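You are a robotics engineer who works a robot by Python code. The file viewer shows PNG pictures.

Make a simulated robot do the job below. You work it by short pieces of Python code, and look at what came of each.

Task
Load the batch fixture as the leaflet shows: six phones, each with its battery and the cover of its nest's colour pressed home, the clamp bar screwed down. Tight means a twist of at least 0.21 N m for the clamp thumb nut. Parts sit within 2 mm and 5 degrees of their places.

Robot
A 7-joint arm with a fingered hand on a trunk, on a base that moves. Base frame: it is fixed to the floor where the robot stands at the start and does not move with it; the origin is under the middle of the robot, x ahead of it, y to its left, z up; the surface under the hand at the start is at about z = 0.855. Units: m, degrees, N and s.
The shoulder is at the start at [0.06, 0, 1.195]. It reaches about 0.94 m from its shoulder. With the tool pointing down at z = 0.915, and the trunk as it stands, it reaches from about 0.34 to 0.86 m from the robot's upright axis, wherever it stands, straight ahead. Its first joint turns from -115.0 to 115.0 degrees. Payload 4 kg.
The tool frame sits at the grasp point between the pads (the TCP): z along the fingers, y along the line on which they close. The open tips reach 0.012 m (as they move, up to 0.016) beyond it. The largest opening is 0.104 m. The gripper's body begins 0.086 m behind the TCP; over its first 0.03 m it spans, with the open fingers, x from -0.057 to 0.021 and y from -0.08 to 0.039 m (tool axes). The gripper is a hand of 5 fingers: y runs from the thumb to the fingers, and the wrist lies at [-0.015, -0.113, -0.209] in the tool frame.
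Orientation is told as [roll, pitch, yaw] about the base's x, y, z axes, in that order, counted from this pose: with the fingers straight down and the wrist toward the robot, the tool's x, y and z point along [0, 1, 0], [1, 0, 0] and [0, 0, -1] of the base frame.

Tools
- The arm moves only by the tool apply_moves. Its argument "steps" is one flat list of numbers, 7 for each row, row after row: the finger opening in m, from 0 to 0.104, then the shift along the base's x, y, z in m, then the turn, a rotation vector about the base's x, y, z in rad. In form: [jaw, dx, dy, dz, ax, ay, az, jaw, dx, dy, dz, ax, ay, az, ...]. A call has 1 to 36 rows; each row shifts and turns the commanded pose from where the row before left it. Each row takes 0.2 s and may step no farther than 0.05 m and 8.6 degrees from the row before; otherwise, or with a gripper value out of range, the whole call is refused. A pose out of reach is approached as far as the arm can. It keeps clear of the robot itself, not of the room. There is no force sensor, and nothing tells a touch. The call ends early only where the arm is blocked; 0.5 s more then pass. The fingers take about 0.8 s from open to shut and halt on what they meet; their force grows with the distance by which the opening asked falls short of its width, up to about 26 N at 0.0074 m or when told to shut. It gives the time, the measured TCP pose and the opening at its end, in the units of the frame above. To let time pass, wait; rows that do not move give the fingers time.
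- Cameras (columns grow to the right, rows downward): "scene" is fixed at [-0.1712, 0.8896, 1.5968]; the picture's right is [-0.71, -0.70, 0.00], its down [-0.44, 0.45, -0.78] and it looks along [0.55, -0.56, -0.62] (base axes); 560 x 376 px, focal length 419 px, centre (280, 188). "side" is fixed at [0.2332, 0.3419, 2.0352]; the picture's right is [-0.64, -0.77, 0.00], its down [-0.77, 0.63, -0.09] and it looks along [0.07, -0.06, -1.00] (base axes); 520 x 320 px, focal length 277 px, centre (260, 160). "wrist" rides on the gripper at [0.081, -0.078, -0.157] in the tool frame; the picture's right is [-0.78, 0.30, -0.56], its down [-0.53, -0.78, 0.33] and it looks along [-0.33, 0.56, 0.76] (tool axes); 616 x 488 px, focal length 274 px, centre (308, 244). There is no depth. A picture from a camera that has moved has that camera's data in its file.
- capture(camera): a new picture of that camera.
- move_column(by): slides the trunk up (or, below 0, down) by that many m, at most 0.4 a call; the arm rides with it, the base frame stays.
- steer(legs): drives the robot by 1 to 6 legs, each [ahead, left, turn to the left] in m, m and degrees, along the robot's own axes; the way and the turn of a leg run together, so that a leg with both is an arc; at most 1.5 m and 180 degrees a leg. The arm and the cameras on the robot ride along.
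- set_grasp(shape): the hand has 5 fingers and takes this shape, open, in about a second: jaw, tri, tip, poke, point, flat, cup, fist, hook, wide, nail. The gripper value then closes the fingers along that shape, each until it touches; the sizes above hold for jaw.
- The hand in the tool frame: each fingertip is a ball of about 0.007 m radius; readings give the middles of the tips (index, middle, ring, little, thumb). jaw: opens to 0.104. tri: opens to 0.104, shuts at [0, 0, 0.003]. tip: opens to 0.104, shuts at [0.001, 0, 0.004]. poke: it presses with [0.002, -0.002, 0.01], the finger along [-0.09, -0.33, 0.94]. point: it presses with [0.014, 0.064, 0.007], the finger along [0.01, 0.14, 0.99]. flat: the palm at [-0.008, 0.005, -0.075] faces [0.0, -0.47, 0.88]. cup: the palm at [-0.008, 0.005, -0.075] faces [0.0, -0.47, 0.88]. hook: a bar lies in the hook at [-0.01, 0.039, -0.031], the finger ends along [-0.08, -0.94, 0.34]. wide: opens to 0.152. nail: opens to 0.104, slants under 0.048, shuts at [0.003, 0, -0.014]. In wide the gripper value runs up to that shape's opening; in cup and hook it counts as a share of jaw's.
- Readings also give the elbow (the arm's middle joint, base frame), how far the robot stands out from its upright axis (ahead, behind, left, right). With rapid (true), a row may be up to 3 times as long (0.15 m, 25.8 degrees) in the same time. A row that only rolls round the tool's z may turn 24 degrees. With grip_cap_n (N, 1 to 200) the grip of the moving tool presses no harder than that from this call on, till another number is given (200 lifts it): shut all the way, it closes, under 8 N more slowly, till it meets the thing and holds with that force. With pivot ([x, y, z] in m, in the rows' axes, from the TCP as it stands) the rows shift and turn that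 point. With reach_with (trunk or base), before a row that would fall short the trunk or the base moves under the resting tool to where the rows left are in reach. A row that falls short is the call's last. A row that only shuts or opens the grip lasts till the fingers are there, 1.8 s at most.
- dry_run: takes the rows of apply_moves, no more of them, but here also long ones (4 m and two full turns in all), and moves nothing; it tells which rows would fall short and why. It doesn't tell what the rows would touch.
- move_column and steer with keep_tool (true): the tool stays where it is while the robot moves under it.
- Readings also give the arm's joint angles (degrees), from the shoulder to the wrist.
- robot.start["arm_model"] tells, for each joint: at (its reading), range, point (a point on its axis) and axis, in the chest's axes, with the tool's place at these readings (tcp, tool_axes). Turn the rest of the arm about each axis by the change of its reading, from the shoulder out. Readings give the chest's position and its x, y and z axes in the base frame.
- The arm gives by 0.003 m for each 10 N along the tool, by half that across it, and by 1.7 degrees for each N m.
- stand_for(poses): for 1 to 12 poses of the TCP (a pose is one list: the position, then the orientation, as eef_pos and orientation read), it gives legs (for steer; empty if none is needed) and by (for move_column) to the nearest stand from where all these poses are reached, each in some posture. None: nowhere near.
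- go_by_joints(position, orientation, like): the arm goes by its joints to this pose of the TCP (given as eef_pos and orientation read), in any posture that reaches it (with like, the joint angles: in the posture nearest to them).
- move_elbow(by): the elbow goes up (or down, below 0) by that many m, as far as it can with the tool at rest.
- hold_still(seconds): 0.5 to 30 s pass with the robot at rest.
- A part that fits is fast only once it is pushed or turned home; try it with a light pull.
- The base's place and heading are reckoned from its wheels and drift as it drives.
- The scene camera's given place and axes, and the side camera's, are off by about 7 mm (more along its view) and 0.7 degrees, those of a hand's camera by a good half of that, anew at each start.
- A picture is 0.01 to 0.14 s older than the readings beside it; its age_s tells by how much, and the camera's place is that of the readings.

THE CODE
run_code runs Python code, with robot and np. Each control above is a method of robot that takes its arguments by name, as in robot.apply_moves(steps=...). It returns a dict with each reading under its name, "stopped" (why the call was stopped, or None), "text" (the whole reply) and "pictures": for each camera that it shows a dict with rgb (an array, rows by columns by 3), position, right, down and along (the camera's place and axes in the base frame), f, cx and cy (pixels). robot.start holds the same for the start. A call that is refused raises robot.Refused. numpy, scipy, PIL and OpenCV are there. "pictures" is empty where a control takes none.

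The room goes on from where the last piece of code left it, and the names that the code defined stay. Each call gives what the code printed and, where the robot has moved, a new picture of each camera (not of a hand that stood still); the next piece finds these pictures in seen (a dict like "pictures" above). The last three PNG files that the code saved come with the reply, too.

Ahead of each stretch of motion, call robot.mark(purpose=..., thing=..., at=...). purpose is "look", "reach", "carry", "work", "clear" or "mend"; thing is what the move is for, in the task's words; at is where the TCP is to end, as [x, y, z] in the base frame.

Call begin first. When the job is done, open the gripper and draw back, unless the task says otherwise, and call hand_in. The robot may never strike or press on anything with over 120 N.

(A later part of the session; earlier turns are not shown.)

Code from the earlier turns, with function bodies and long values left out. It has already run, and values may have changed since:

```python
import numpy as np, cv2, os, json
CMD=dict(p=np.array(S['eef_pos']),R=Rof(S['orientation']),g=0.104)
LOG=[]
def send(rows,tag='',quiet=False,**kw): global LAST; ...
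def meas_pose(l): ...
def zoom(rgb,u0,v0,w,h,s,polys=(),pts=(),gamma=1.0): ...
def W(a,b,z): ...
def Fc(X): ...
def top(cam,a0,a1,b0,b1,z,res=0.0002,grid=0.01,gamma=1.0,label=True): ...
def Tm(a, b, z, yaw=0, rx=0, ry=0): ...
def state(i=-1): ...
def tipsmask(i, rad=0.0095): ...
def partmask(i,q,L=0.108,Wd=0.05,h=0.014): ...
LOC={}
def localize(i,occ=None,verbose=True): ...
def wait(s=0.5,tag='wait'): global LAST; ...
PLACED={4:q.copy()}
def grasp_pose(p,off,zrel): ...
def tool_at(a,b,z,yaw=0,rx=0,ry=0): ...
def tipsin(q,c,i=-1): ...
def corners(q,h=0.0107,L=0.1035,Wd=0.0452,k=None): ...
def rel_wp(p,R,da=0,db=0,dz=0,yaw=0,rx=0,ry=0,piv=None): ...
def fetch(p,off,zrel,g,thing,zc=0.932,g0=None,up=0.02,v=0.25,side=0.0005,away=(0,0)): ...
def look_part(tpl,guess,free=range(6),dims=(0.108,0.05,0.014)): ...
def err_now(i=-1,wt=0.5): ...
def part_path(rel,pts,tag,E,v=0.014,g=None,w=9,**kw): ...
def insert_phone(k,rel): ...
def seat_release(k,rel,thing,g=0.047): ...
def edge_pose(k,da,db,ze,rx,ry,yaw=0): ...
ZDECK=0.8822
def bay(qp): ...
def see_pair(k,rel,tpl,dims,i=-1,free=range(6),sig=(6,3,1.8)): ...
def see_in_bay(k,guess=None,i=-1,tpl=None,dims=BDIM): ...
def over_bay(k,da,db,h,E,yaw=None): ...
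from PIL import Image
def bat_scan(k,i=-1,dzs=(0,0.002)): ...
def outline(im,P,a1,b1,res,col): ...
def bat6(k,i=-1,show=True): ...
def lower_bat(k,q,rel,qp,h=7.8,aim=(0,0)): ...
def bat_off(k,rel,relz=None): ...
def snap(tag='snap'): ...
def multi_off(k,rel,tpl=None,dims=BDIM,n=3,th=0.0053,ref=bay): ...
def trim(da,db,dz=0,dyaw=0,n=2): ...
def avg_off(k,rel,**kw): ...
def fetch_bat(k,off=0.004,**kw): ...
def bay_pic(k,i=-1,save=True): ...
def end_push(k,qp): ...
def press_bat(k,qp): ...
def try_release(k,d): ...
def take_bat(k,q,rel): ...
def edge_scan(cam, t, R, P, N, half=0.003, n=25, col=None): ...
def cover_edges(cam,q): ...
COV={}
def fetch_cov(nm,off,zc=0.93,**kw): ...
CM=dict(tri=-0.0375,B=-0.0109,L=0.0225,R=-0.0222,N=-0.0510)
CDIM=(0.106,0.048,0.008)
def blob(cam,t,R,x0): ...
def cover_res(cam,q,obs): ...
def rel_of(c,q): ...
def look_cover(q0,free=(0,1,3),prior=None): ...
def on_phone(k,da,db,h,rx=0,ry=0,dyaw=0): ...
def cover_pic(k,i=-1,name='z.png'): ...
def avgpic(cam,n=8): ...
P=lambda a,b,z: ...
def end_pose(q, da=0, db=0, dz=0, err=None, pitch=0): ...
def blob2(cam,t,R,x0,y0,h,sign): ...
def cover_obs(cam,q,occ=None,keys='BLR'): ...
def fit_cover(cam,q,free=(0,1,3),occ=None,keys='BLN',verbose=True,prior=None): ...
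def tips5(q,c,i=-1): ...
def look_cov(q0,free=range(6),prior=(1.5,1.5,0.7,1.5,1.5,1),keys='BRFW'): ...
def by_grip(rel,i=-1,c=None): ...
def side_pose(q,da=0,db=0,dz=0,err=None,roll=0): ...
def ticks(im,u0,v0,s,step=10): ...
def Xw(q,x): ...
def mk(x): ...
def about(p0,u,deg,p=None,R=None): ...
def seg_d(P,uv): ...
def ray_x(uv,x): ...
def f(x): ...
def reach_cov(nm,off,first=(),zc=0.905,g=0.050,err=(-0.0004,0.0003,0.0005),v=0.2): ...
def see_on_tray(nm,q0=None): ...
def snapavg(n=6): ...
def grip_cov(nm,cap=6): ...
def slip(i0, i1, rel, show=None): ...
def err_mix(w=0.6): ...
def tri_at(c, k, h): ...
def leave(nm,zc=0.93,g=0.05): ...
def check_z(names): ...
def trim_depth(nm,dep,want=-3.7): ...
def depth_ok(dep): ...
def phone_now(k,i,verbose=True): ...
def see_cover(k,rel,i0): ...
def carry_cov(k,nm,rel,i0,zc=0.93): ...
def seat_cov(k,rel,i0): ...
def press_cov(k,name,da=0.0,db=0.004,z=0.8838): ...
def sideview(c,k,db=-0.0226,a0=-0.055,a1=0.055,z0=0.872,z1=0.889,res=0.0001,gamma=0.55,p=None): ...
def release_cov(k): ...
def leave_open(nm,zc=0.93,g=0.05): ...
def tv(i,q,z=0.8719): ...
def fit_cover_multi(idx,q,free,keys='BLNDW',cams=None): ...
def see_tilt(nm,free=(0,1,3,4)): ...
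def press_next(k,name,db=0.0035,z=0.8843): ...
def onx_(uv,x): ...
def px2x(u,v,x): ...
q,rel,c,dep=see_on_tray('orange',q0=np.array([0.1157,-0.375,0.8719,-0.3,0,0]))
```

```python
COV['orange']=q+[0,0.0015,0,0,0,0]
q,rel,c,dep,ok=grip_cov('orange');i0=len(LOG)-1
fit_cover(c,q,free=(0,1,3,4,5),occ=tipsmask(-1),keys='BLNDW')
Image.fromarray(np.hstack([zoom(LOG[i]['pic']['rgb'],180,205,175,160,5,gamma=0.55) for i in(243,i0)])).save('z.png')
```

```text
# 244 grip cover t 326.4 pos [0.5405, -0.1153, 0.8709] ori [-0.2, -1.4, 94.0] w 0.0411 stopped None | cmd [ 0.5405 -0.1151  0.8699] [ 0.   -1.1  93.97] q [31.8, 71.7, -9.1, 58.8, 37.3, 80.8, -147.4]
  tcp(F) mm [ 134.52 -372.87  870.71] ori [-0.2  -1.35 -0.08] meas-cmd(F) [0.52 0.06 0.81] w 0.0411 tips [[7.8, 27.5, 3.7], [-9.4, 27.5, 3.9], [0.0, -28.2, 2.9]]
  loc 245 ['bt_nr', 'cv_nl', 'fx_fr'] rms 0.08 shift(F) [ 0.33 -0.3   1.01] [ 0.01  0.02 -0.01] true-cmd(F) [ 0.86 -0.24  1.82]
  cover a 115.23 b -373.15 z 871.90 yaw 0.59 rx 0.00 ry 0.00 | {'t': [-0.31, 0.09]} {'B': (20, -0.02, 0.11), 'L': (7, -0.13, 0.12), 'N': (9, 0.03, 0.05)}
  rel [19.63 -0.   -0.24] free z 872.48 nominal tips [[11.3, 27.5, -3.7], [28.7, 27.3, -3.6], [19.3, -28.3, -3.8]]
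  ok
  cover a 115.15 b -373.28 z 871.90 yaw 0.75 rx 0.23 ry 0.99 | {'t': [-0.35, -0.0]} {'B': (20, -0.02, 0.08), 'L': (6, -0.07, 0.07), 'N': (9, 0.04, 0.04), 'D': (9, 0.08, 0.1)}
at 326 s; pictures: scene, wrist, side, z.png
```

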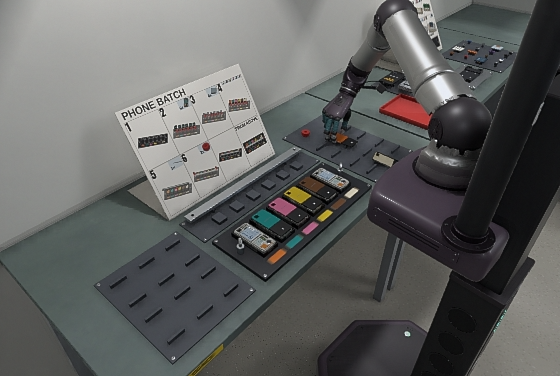

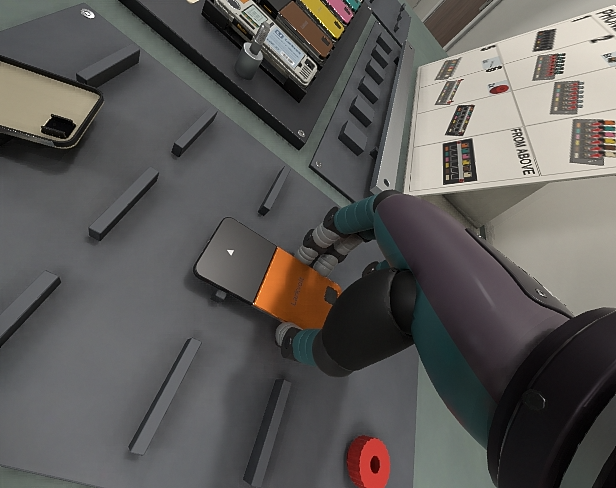

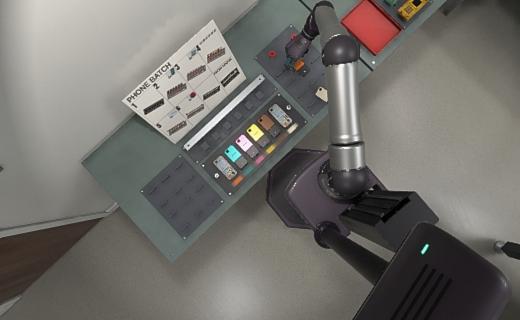

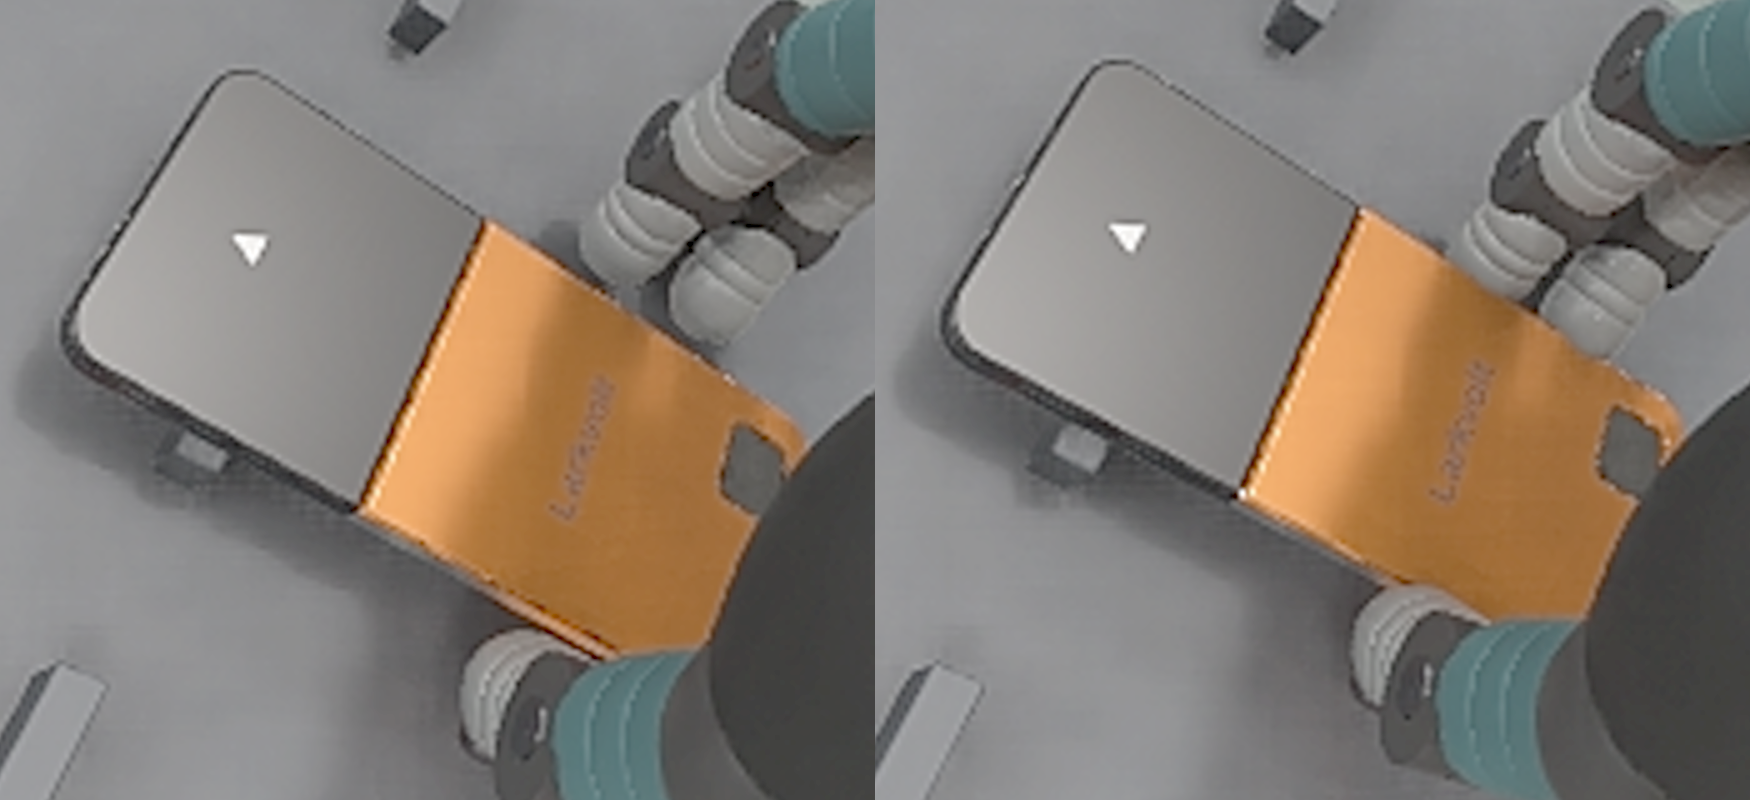

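```python
off,s,c,g=carry_cov(0,'orange',rel,i0)
q=fit_cover(c,g,free=(0,1,3),keys='BLNDW',occ=tipsmask(-1));q5=fit_cover(c,g,free=(0,1,3,4,5),keys='BLNDW',occ=tipsmask(-1))
Image.fromarray(np.hstack([zoom(LOG[i]['pic']['rgb'],180,195,175,170,5,gamma=0.55) for i in(i0,-1)])).save('z.png')
```

```text
# 246 over orange cover t 331.3 pos [0.4022, 0.4087, 0.8927] ori [1.0, -4.6, 93.5] w 0.0405 stopped None | cmd [0.401 0.407 0.89 ] [ 1.15 -4.34 93.43] q [-7.7, 51.6, 19.3, 111.6, 75.2, 26.1, -145.8]
  tcp(F) mm [ 33.42 158.89 891.84] ori [ 0.89 -4.6  -0.51] meas-cmd(F) [1.54 1.15 1.87] w 0.0405 tips [[7.8, 27.5, 3.7], [-9.4, 27.5, 3.9], [0.0, -28.2, 2.9]]
  loc 247 ['L0', 'fx_nl', 'ph_nr'] rms 0.15 shift(F) [-0.53  0.47  0.05] [0.   0.   0.01] true-cmd(F) [1.01 1.62 1.92]
  by grip: off [ 3.11 -0.42 10.23] [0.12 3.26 1.04]
  triangle px [[230.7, 251.94], [229.66, 253.89]] shift [-1.04  1.95]
  cover a 12.93 b 158.52 z 892.43 yaw 1.02 rx 3.26 ry 1.04 | {'t': [0.02, 0.0]} {'B': (20, -0.06, 0.11), 'L': (7, 0.08, 0.14), 'N': (12, 1.24, 0.69), 'D': (2, -0.21, 0.08)}
  cover a 13.00 b 158.57 z 892.43 yaw 0.58 rx 3.01 ry 0.13 | {'t': [0.05, 0.01]} {'B': (20, -0.07, 0.08), 'L': (7, 0.05, 0.1), 'N': (12, 1.28, 0.32), 'D': (2, -0.19, 0.16)}
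at 331 s; pictures: scene, wrist, side, z.png
```

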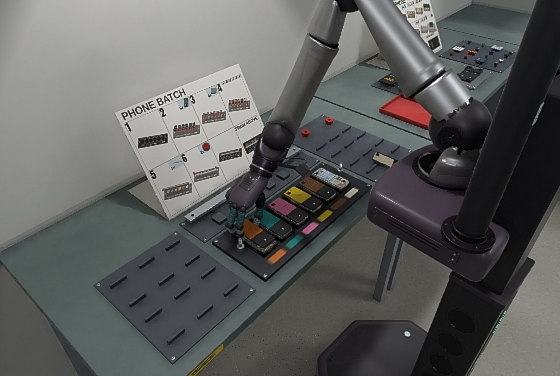

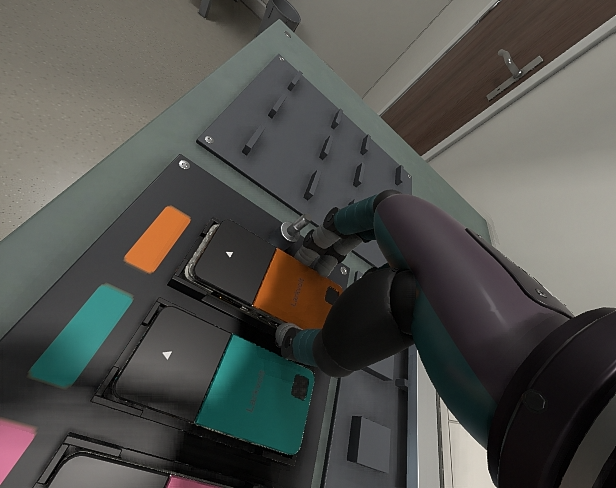

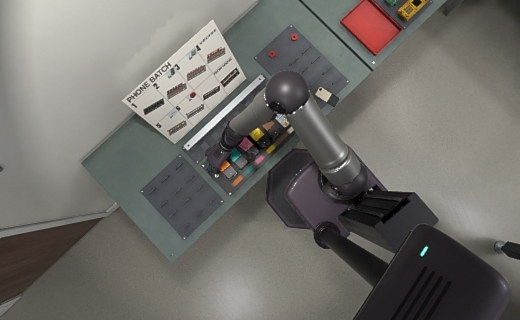

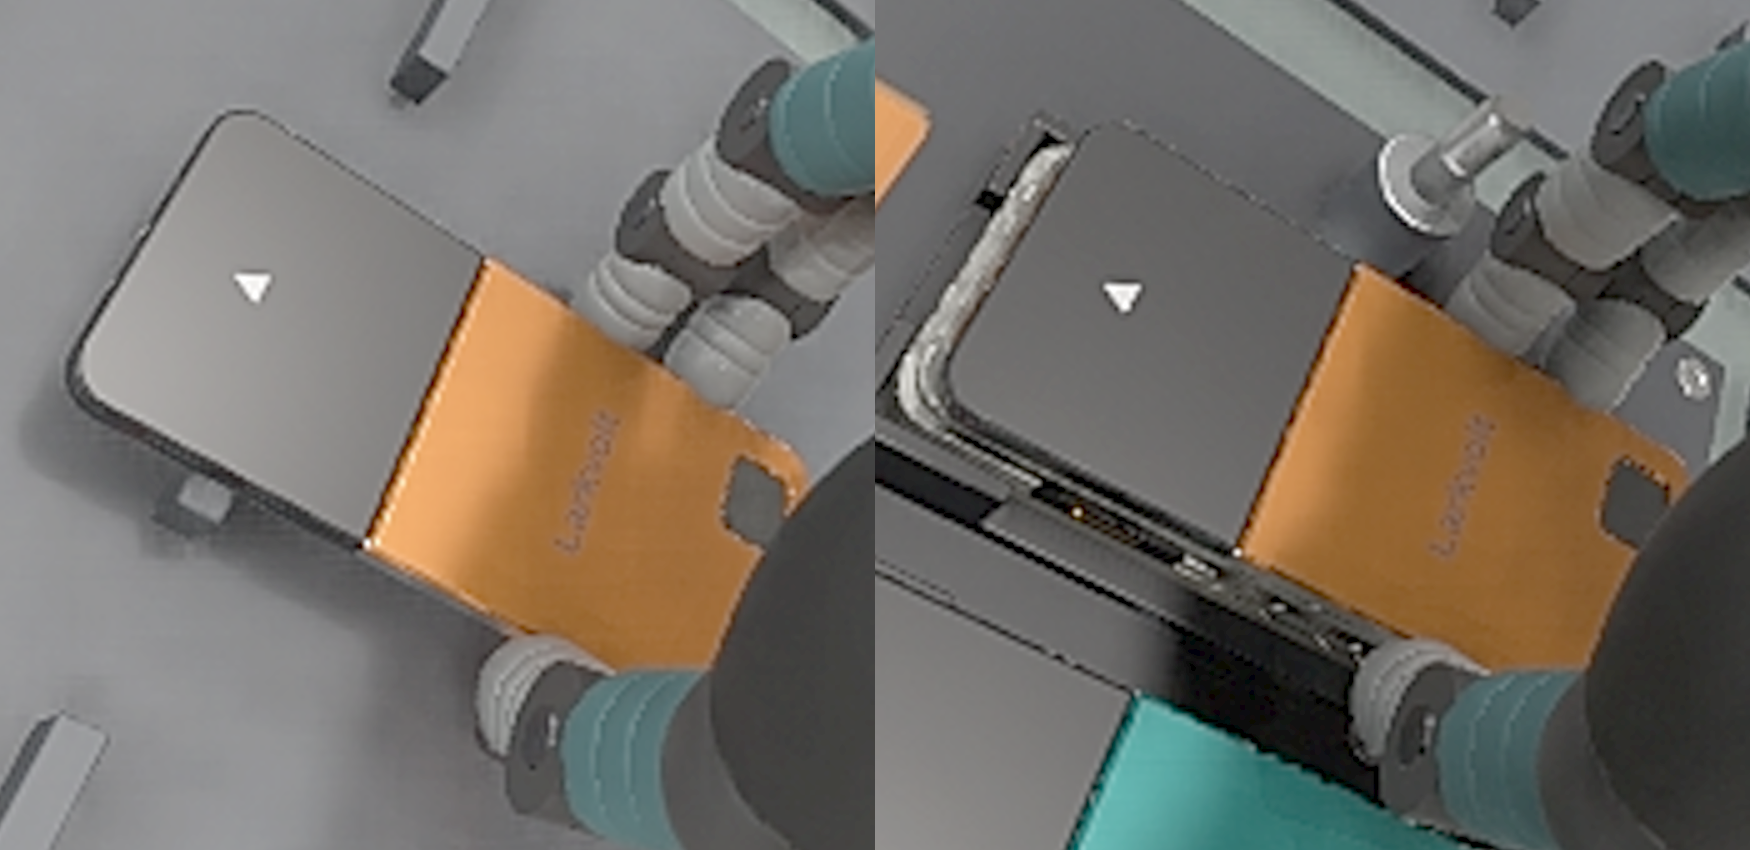

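```python
qq=np.array([0.01297,0.15858,0.89225,0.75,3.1,0.5]);qq=fit_cover(c,qq,free=(0,1),keys='BL',occ=tipsmask(-1))
rel=rel_of(c,qq);i0=len(LOG)-1
def seat_cov(k,rel,i0,E=None):
    E=err_mix(0.5) if E is None else np.array(E)
    pts=[on_phone(k,1.8,-1.8,6.5,3.0,1.3),on_phone(k,1.8,-1.8,4.4,3.0,1.3),on_phone(k,-0.7,-1.6,4.4,3.0,1.3),on_phone(k,-0.7,0.8,4.4,3.0,1.3),on_phone(k,-0.6,0.7,3.3,0.8,0.4),on_phone(k,-0.4,0.4,2.6,0,0)]
    part_path(rel,pts,'seat cover',E,v=0.011,w=7);return see_cover(k,rel,i0)
off,s,c,g=seat_cov(0,rel,i0,E=(0.0009,0.0006,0.0012))
cover_pic(0);print([tri_at(c,0,h) for h in(1,2,3)])
```

```text
cover a 13.07 b 158.69 z 892.25 yaw 0.75 rx 3.10 ry 0.50 | {'t': [-0.03, -0.03]} {'B': (20, -0.04, 0.08), 'L': (7, 0.06, 0.11)}
# 248 seat cover t 334.0 pos [0.4005, 0.4097, 0.8851] ori [0.5, -1.6, 93.0] w 0.0401 stopped None | cmd [0.3976 0.4092 0.8834] [ 0.33 -1.52 93.  ] q [-9.7, 51.7, 19.1, 111.6, 75.5, 22.8, -144.5]
  tcp(F) mm [ 30.83 160.22 884.24] ori [ 0.46 -1.65 -1.14] meas-cmd(F) [2.14 0.08 0.85] w 0.0401 tips [[8.5, 26.8, 4.1], [-9.4, 27.5, 3.9], [0.0, -28.2, 2.9]]
  loc 249 ['L0', 'L1', 'fx_nl', 'ph_nr'] rms 0.16 shift(F) [-0.37  0.14  0.42] [-0.    0.    0.01] true-cmd(F) [1.77 0.21 1.28]
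  by grip: off [0.47 0.03 2.72] [-0.06  0.13  0.14]
  triangle px [[229.64, 253.89], [231.15, 253.29]] shift [ 1.5 -0.6]
[array([1.36, 1.87]), array([1.23, 1.34]), array([1.06, 0.81])]
at 334 s; pictures: scene, wrist, side, z.png
```

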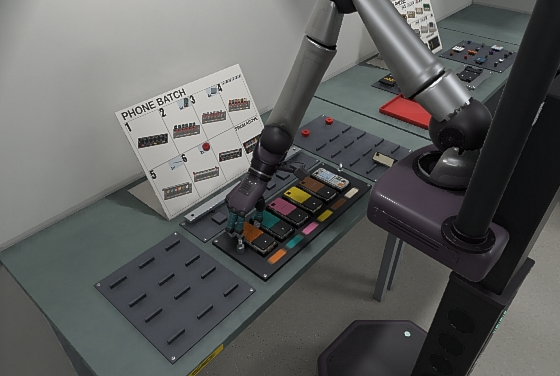

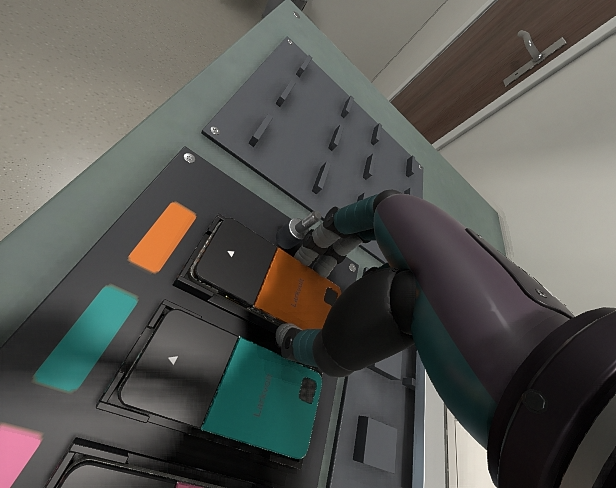

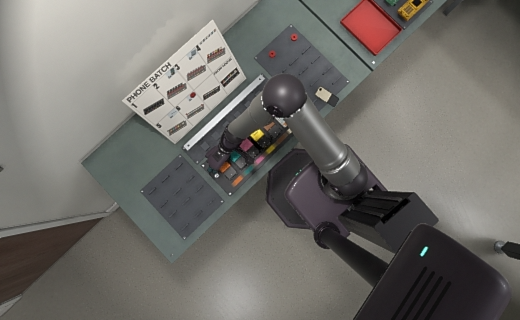

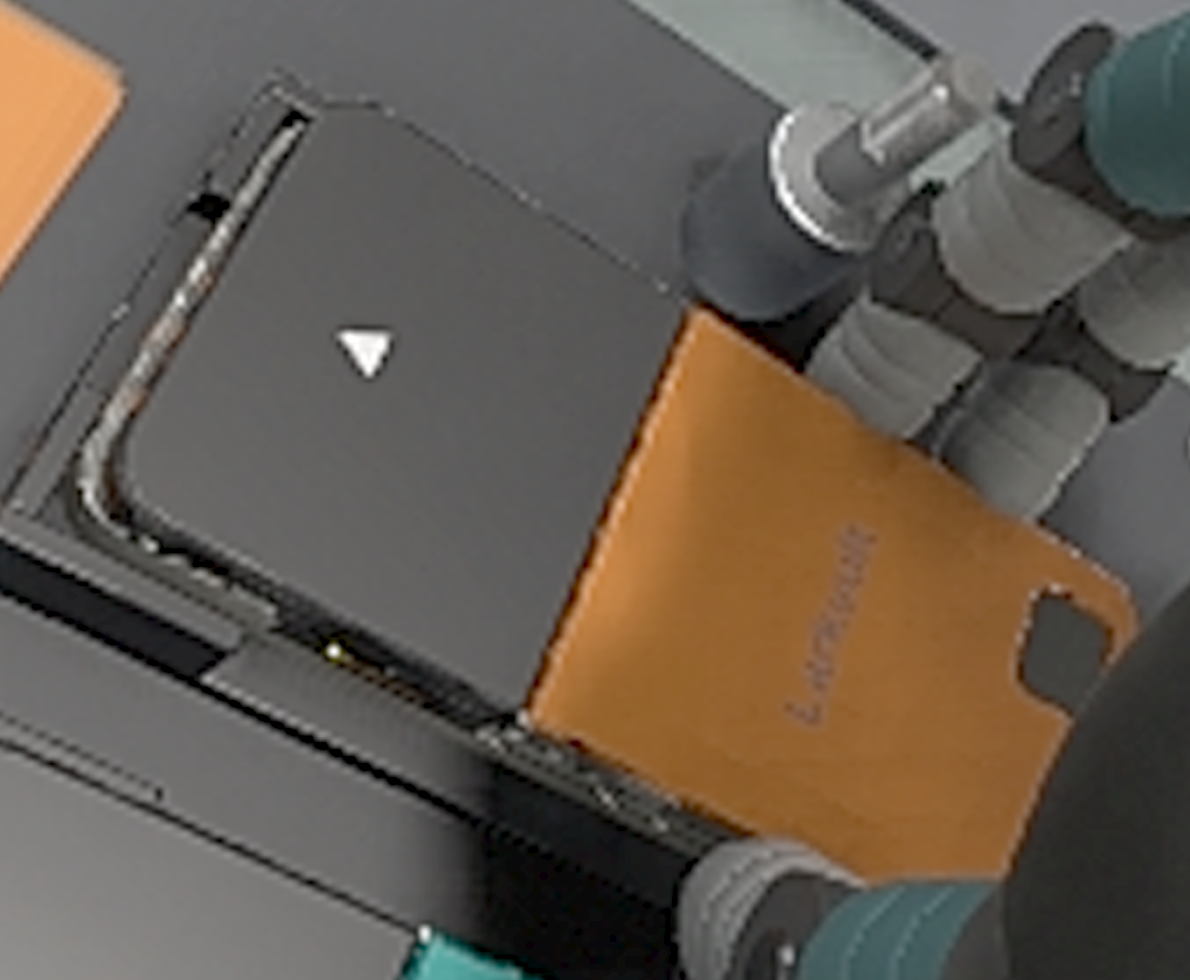

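```python
fit_cover(c,g,free=(0,1,3,5),keys='BLNDW',occ=tipsmask(-1));fit_cover(c,g,free=(0,1,2,3,4,5),keys='BLNDW',occ=tipsmask(-1))
trim(-1.6,0.0,0.0,0,n=3);off,s,c,g=see_cover(0,rel,i0);cover_pic(0);print([tri_at(c,0,h) for h in(1,2,3)])
fit_cover(c,g,free=(0,1,3,5),keys='BLNDW',occ=tipsmask(-1));
```

```text
cover a 10.46 b 160.43 z 884.92 yaw 0.24 rx 0.13 ry 1.72 | {'t': [0.59, -0.07]} {'B': (20, -0.05, 0.29), 'L': (6, -0.0, 0.09), 'N': (12, 0.66, 0.6), 'D': (9, 0.08, 0.17)}
  cover a 9.85 b 159.24 z 886.98 yaw 0.15 rx -0.53 ry 1.76 | {'t': [0.88, -0.0]} {'B': (20, 0.01, 0.09), 'L': (6, -0.03, 0.11), 'N': (12, -0.02, 0.65), 'D': (9, 0.02, 0.2)}
# 250 trim t 334.9 pos [0.3976, 0.4091, 0.8845] ori [0.5, -1.6, 93.0] w 0.0398 stopped None | cmd [0.396  0.4091 0.8834] [ 0.33 -1.52 93.  ] q [-9.6, 51.6, 19.3, 111.9, 75.7, 22.6, -144.8]
  tcp(F) mm [ 28.66 159.89 884.46] ori [ 0.49 -1.65 -1.1 ] meas-cmd(F) [ 1.57 -0.25  1.07] w 0.0398 tips [[8.5, 26.8, 4.1], [-9.0, 26.5, 3.6], [1.0, -27.9, 3.1]]
  loc 251 ['L0', 'L1', 'fx_nl', 'ph_nr'] rms 0.18 shift(F) [0.62 0.32 0.12] [-0.01 -0.    0.01] true-cmd(F) [2.18 0.07 1.19]
  by grip: off [-0.72 -0.13  2.65] [-0.02  0.13  0.16]
  triangle px [[229.64, 253.89], [230.52, 252.54]] shift [ 0.88 -1.35]
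[array([-0.37,  1.87]), array([-0.51,  1.35]), array([-0.69,  0.84])]
  cover a 9.47 b 160.22 z 884.85 yaw -0.50 rx 0.13 ry 0.74 | {'t': [-0.03, 0.01]} {'B': (20, -0.06, 0.1), 'L': (6, -0.0, 0.15), 'N': (10, 0.04, 0.13), 'D': (10, -0.02, 0.61)}
at 335 s; pictures: scene, wrist, side, z.png
```

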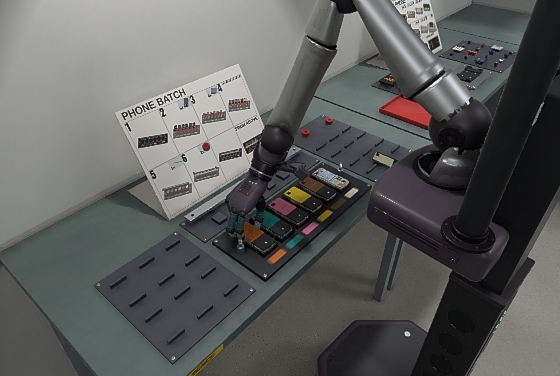

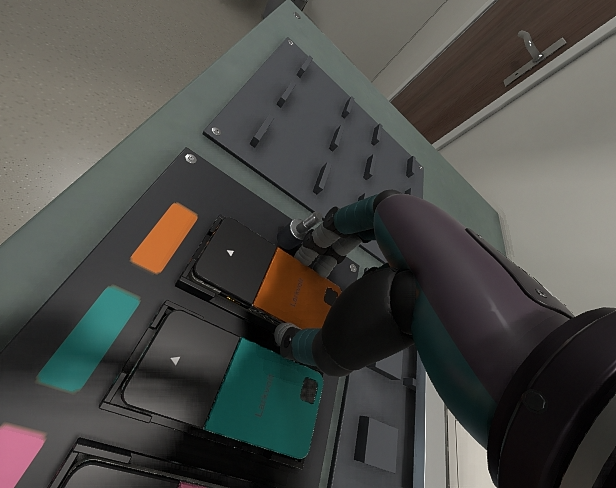

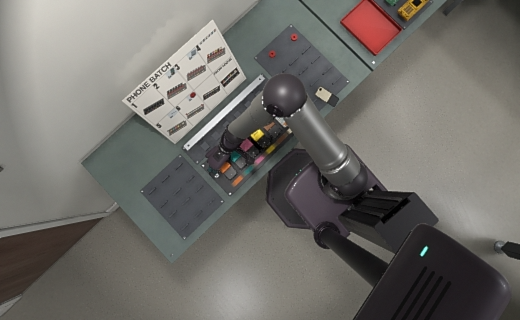

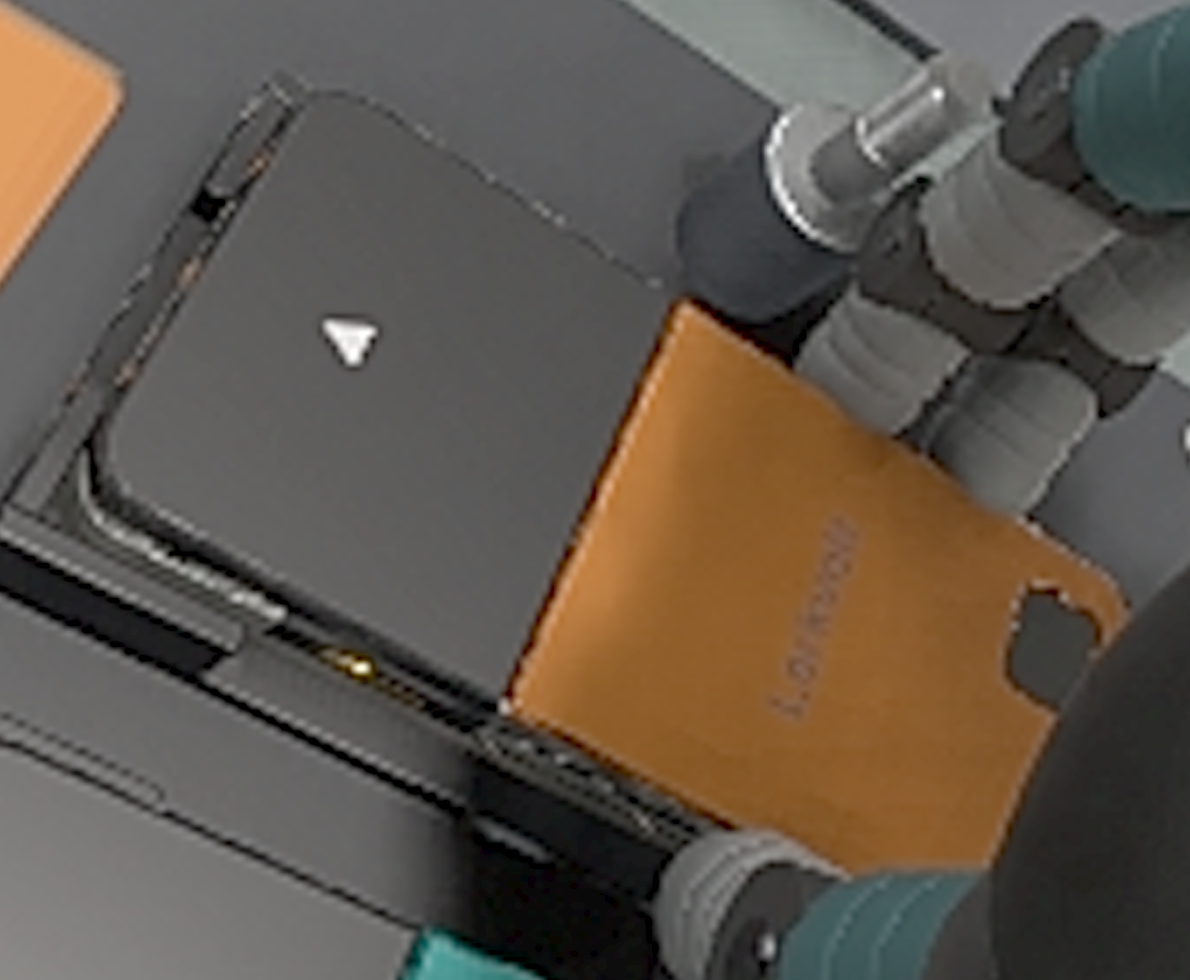

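```python
q=release_cov(0);cover_pic(0,name='z2.png')
c=LOC[len(LOG)-1];fit_cover(c,q,free=(0,1,3,4,5),keys='BLNDW',occ=tipsmask(-1));
```

```text
held [array([-0.37,  1.87]), array([-0.51,  1.35]), array([-0.69,  0.84])]
# 252 release t 336.0 pos [0.3973, 0.4086, 0.8847] ori [0.5, -1.6, 93.0] w 0.0476 stopped None | cmd [0.396  0.4091 0.8834] [ 0.33 -1.52 93.  ] q [-9.6, 51.5, 19.2, 111.9, 75.7, 22.6, -144.7]
  tcp(F) mm [ 28.35 159.42 884.69] ori [ 0.5  -1.65 -1.09] meas-cmd(F) [ 1.26 -0.73  1.31] w 0.0476 tips [[9.8, 30.9, 3.9], [-8.5, 30.2, 4.0], [0.5, -31.8, 3.2]]
  loc 253 ['L0', 'L1', 'fx_nl', 'ph_nr'] rms 0.16 shift(F) [0.58 0.39 0.27] [-0.01 -0.    0.03] true-cmd(F) [ 1.83 -0.33  1.58]
  triangle [array([-0.64,  0.16]), array([-0.79, -0.35]), array([-0.94, -0.85])]
  triangle px [[230.52, 252.54], [229.62, 254.45]] shift [-0.9   1.91]
  cover a 8.73 b 158.83 z 884.50 yaw -0.45 rx 0.00 ry 0.00 | {'t': [0.6, 0.2]} {'B': (20, 0.07, 0.1), 'L': (10, -0.03, 0.1), 'N': (8, -0.68, 0.48), 'D': (12, -0.08, 0.45)}
  cover a 8.73 b 159.01 z 884.50 yaw -0.65 rx -0.74 ry -0.39 | {'t': [0.63, 0.01]} {'B': (20, 0.07, 0.08), 'L': (10, -0.01, 0.11), 'N': (8, -0.72, 0.5), 'D': (11, 0.01, 0.25)}
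at 336 s; pictures: scene, wrist, side, z.png, z2.png
```

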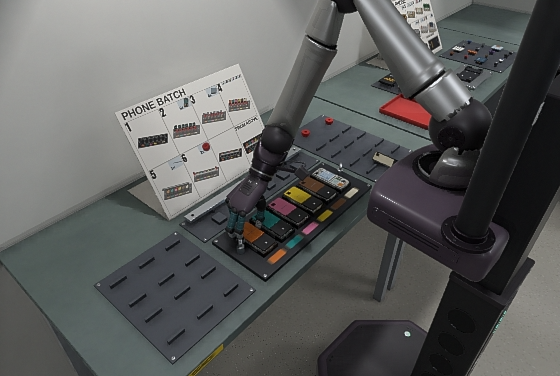

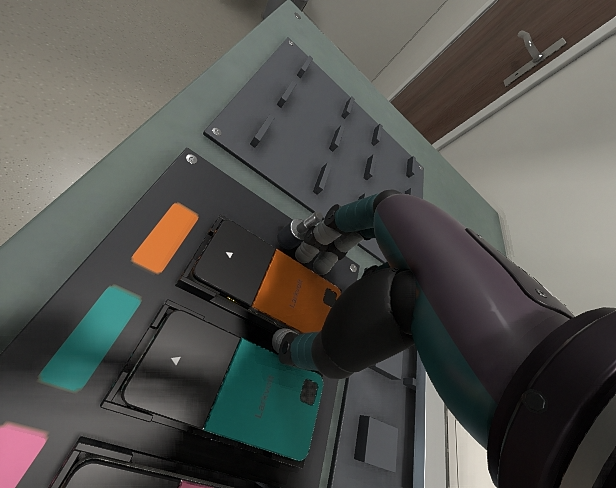

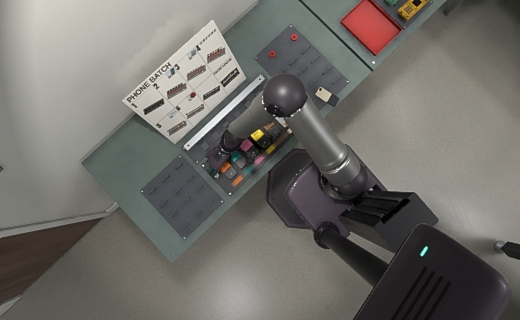

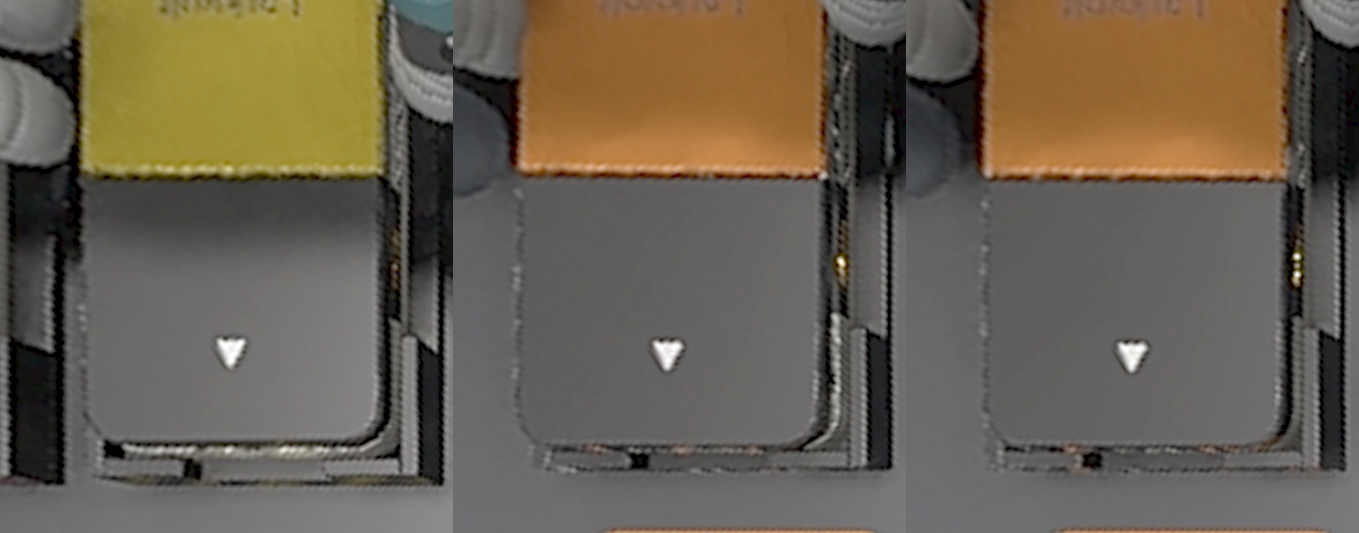

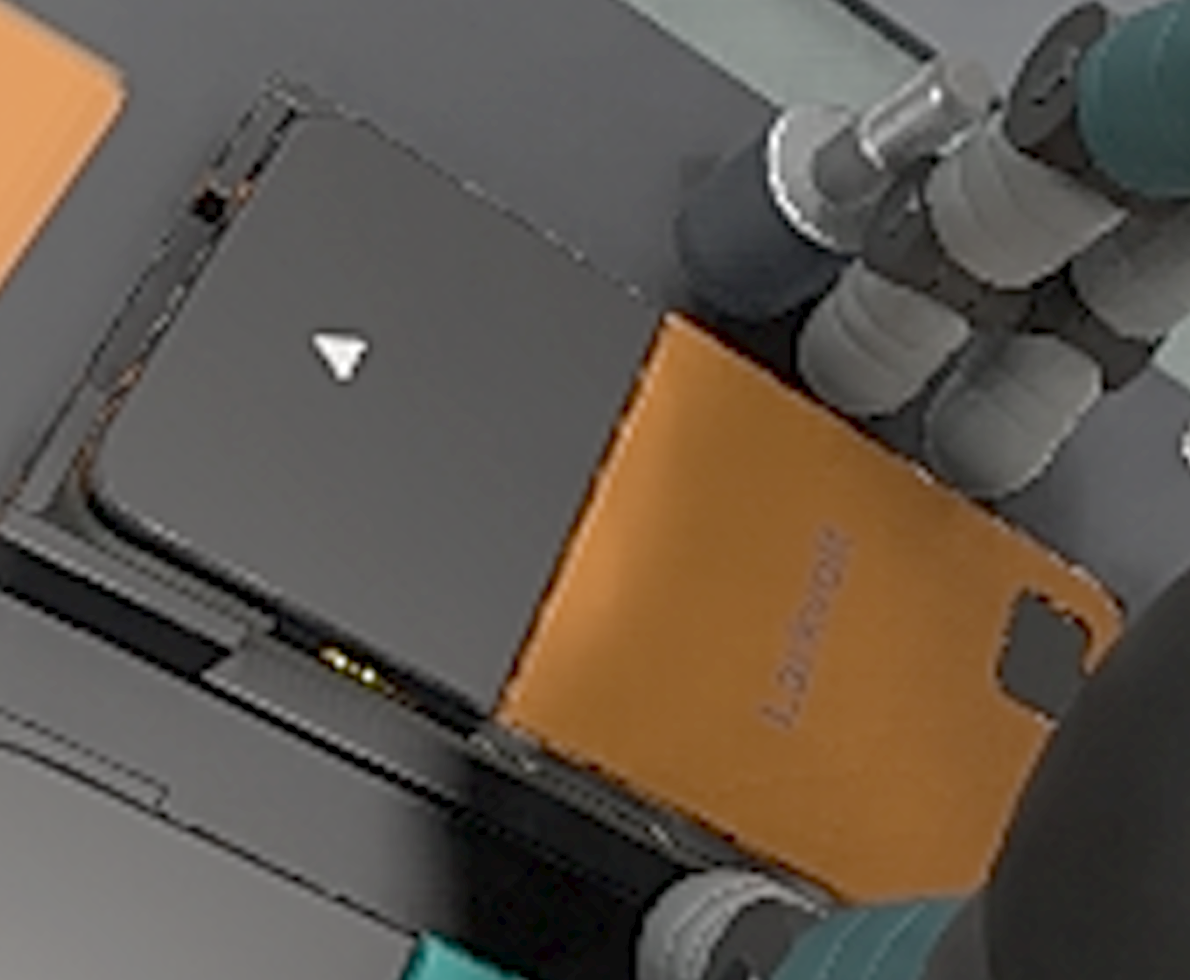

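```python
c=LOC[253];q=fit_cover(c,np.r_[0.0095,0.1595,0.8845,0,0,0],free=(0,1,3,5),keys='LNDW',occ=tipsmask(253))
t,R=Tm(PLACED[0][0]-0.0008,PLACED[0][1]-0.0005,0.8845,PLACED[0][3]);print('hole seen at',(blob2(c,t,R,CM['wa'],CM['wb'],0.009,-1)[0]*1e3).round(2),'nominal',CM['wa'],CM['wb'])
for k,i in ((1,253),(2,229),(3,213)):
    qk=fit_cover(LOC[i],np.r_[PLACED[k][:2],0.8845,0,0,0],free=(0,1,3),keys='LN',occ=tipsmask(i),verbose=False);t,R=Tm(*qk);print(k,(blob2(LOC[i],t,R,CM['wa'],CM['wb'],0.009,-1)[0]*1e3).round(2))
Image.fromarray(top(c,-0.05,0.07,0.06,0.2,0.8845,res=0.000125,gamma=0.6)).save('z.png')
```

```text
cover a 9.36 b 158.83 z 884.50 yaw -0.31 rx 0.00 ry 0.17 | {'t': [-0.05, 0.22]} {'L': (9, -0.02, 0.16), 'N': (11, -0.05, 0.4), 'D': (12, -0.16, 0.36)}
hole seen at [44.15  9.41  0.  ] nominal 0.0422 0.0107
1 [41.65 11.01  0.  ]
2 [41.3 11.1  0. ]
3 [41.41 10.87  0.  ]
at 336 s; pictures: z.png
```

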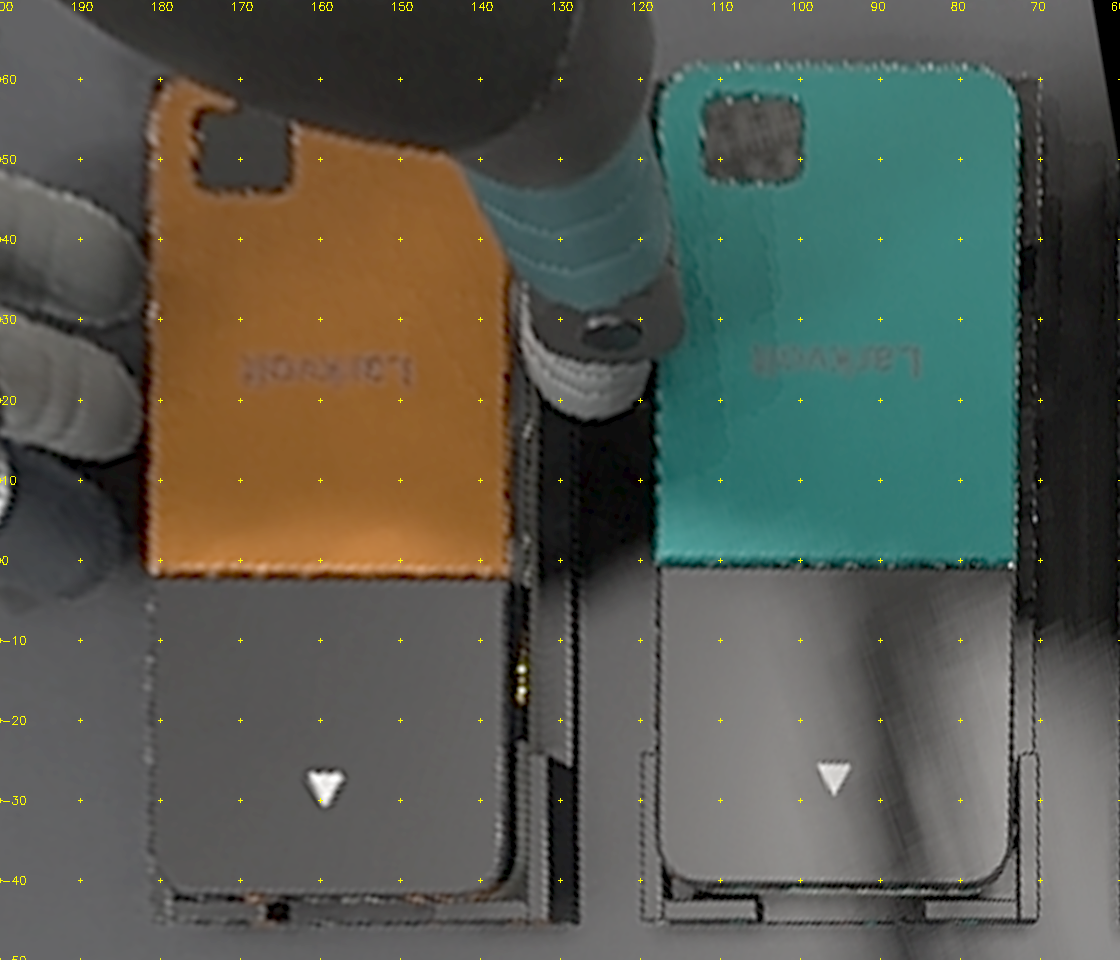

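```python
press_cov(0,'orange',da=-0.0015,db=0.002,z=0.8815)
def press_next(k,name,db=0.002,z=0.8812):
    p=PLACED[k];tgt=W(p[0]-0.0008,p[1]+db,z)
    robot.mark(purpose='work',thing='press the %s cover home'%name,at=list(tgt+[0,0,0.011]))
    c0=CMD['p'];d=tgt-c0;up=0.902-c0[2]
    rows=[[0,0,0,up*0.55,0,0,0],[0,0,0,up*0.45,0,0,0],[0,d[0]*0.25,d[1]*0.25,0.003,0,0,0],[0,d[0]*0.45,d[1]*0.45,0,0,0,0],[0,d[0]*0.3,d[1]*0.3,-0.003,0,0,0],[0,0,0,-0.005,0,0,0]]
    rest=tgt[2]-0.897;rows+=[[0,0,0,rest*f,0,0,0] for f in(0.3,0.3,0.25,0.15)]
    r=send(rows,'press cover',grip_cap_n=20);state();snapavg(3);c=localize(-1,partmask(-1,np.r_[p[0],p[1],0.8835,p[3],0,0],*CDIM))
    print('  triangle',[tri_at(c,k,h) for h in(1,2)]);tips5(np.r_[p[0],p[1],ZDECK+0.002,p[3],0,0],c);return cover_pic(k,name='z2.png')
press_next(1,'teal');c=LOC[len(LOG)-1];print('orange',[tri_at(c,0,h) for h in(1,2,3)])
```

```text
# 254 press cover t 338.6 pos [0.3774, 0.4065, 0.8956] ori [-0.2, 0.7, 93.7] w 0.0001 stopped None | cmd [0.3778 0.4093 0.8815] [-0.    0.   94.07] q [-11.8, 48.6, 19.4, 115.0, 76.5, 20.0, -143.8]
  tcp(F) mm [  8.97 159.2  895.15] ori [-0.15  0.7  -0.45] meas-cmd(F) [ 0.01 -2.4  13.65] w 0.0001 tips [[7.9, 0.8, 2.7], [-9.1, 0.2, 1.9], [-0.4, -9.9, 2.9]]
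  loc 255 ['L0', 'L1', 'fx_nl', 'ph_nr'] rms 0.11 shift(F) [ 0.19 -0.58  0.15] [ 0.   -0.   -0.02] true-cmd(F) [ 0.21 -2.98 13.8 ]
  triangle [array([-0.08,  0.78]), array([-0.35,  0.34])]
  tips in part frame [[-8.9, -0.4, 8.4], [8.1, -1.2, 9.2], [24.1, -8.5, 67.3], [35.5, -8.6, 72.8], [-0.7, -11.2, 8.3]]
# 256 press cover t 341.1 pos [0.3848, 0.3453, 0.8935] ori [0.0, -0.4, 93.8] w 0.0001 stopped None | cmd [0.3833 0.3467 0.8812] [-0.    0.   94.07] q [-3.4, 47.6, 17.1, 118.7, 73.7, 25.2, -150.0]
  tcp(F) mm [ 11.05  97.97 893.48] ori [-0.07 -0.4  -0.27] meas-cmd(F) [ 1.1  -0.87 12.28] w 0.0001 tips [[8.0, 1.1, 3.2], [-10.6, -2.3, 1.1], [0.2, -2.7, 1.9]]
  loc 257 ['L0', 'L1', 'L2', 'fx_nl', 'ph_nr'] rms 0.19 shift(F) [-0.59  0.59 -0.1 ] [ 0.02  0.   -0.02] true-cmd(F) [ 0.51 -0.28 12.18]
  triangle [array([ 0.05, -0.16]), array([-0.2 , -0.63])]
  tips in part frame [[-8.3, 2.9, 6.0], [10.3, -0.7, 8.1], [23.9, -3.4, 74.8], [37.3, -4.4, 80.5], [-0.5, -1.0, 7.3]]
orange [array([0.01, 1.75]), array([-0.27,  0.92]), array([-0.52,  0.06])]
at 341 s; pictures: scene, wrist, side, z.png, z2.png
```

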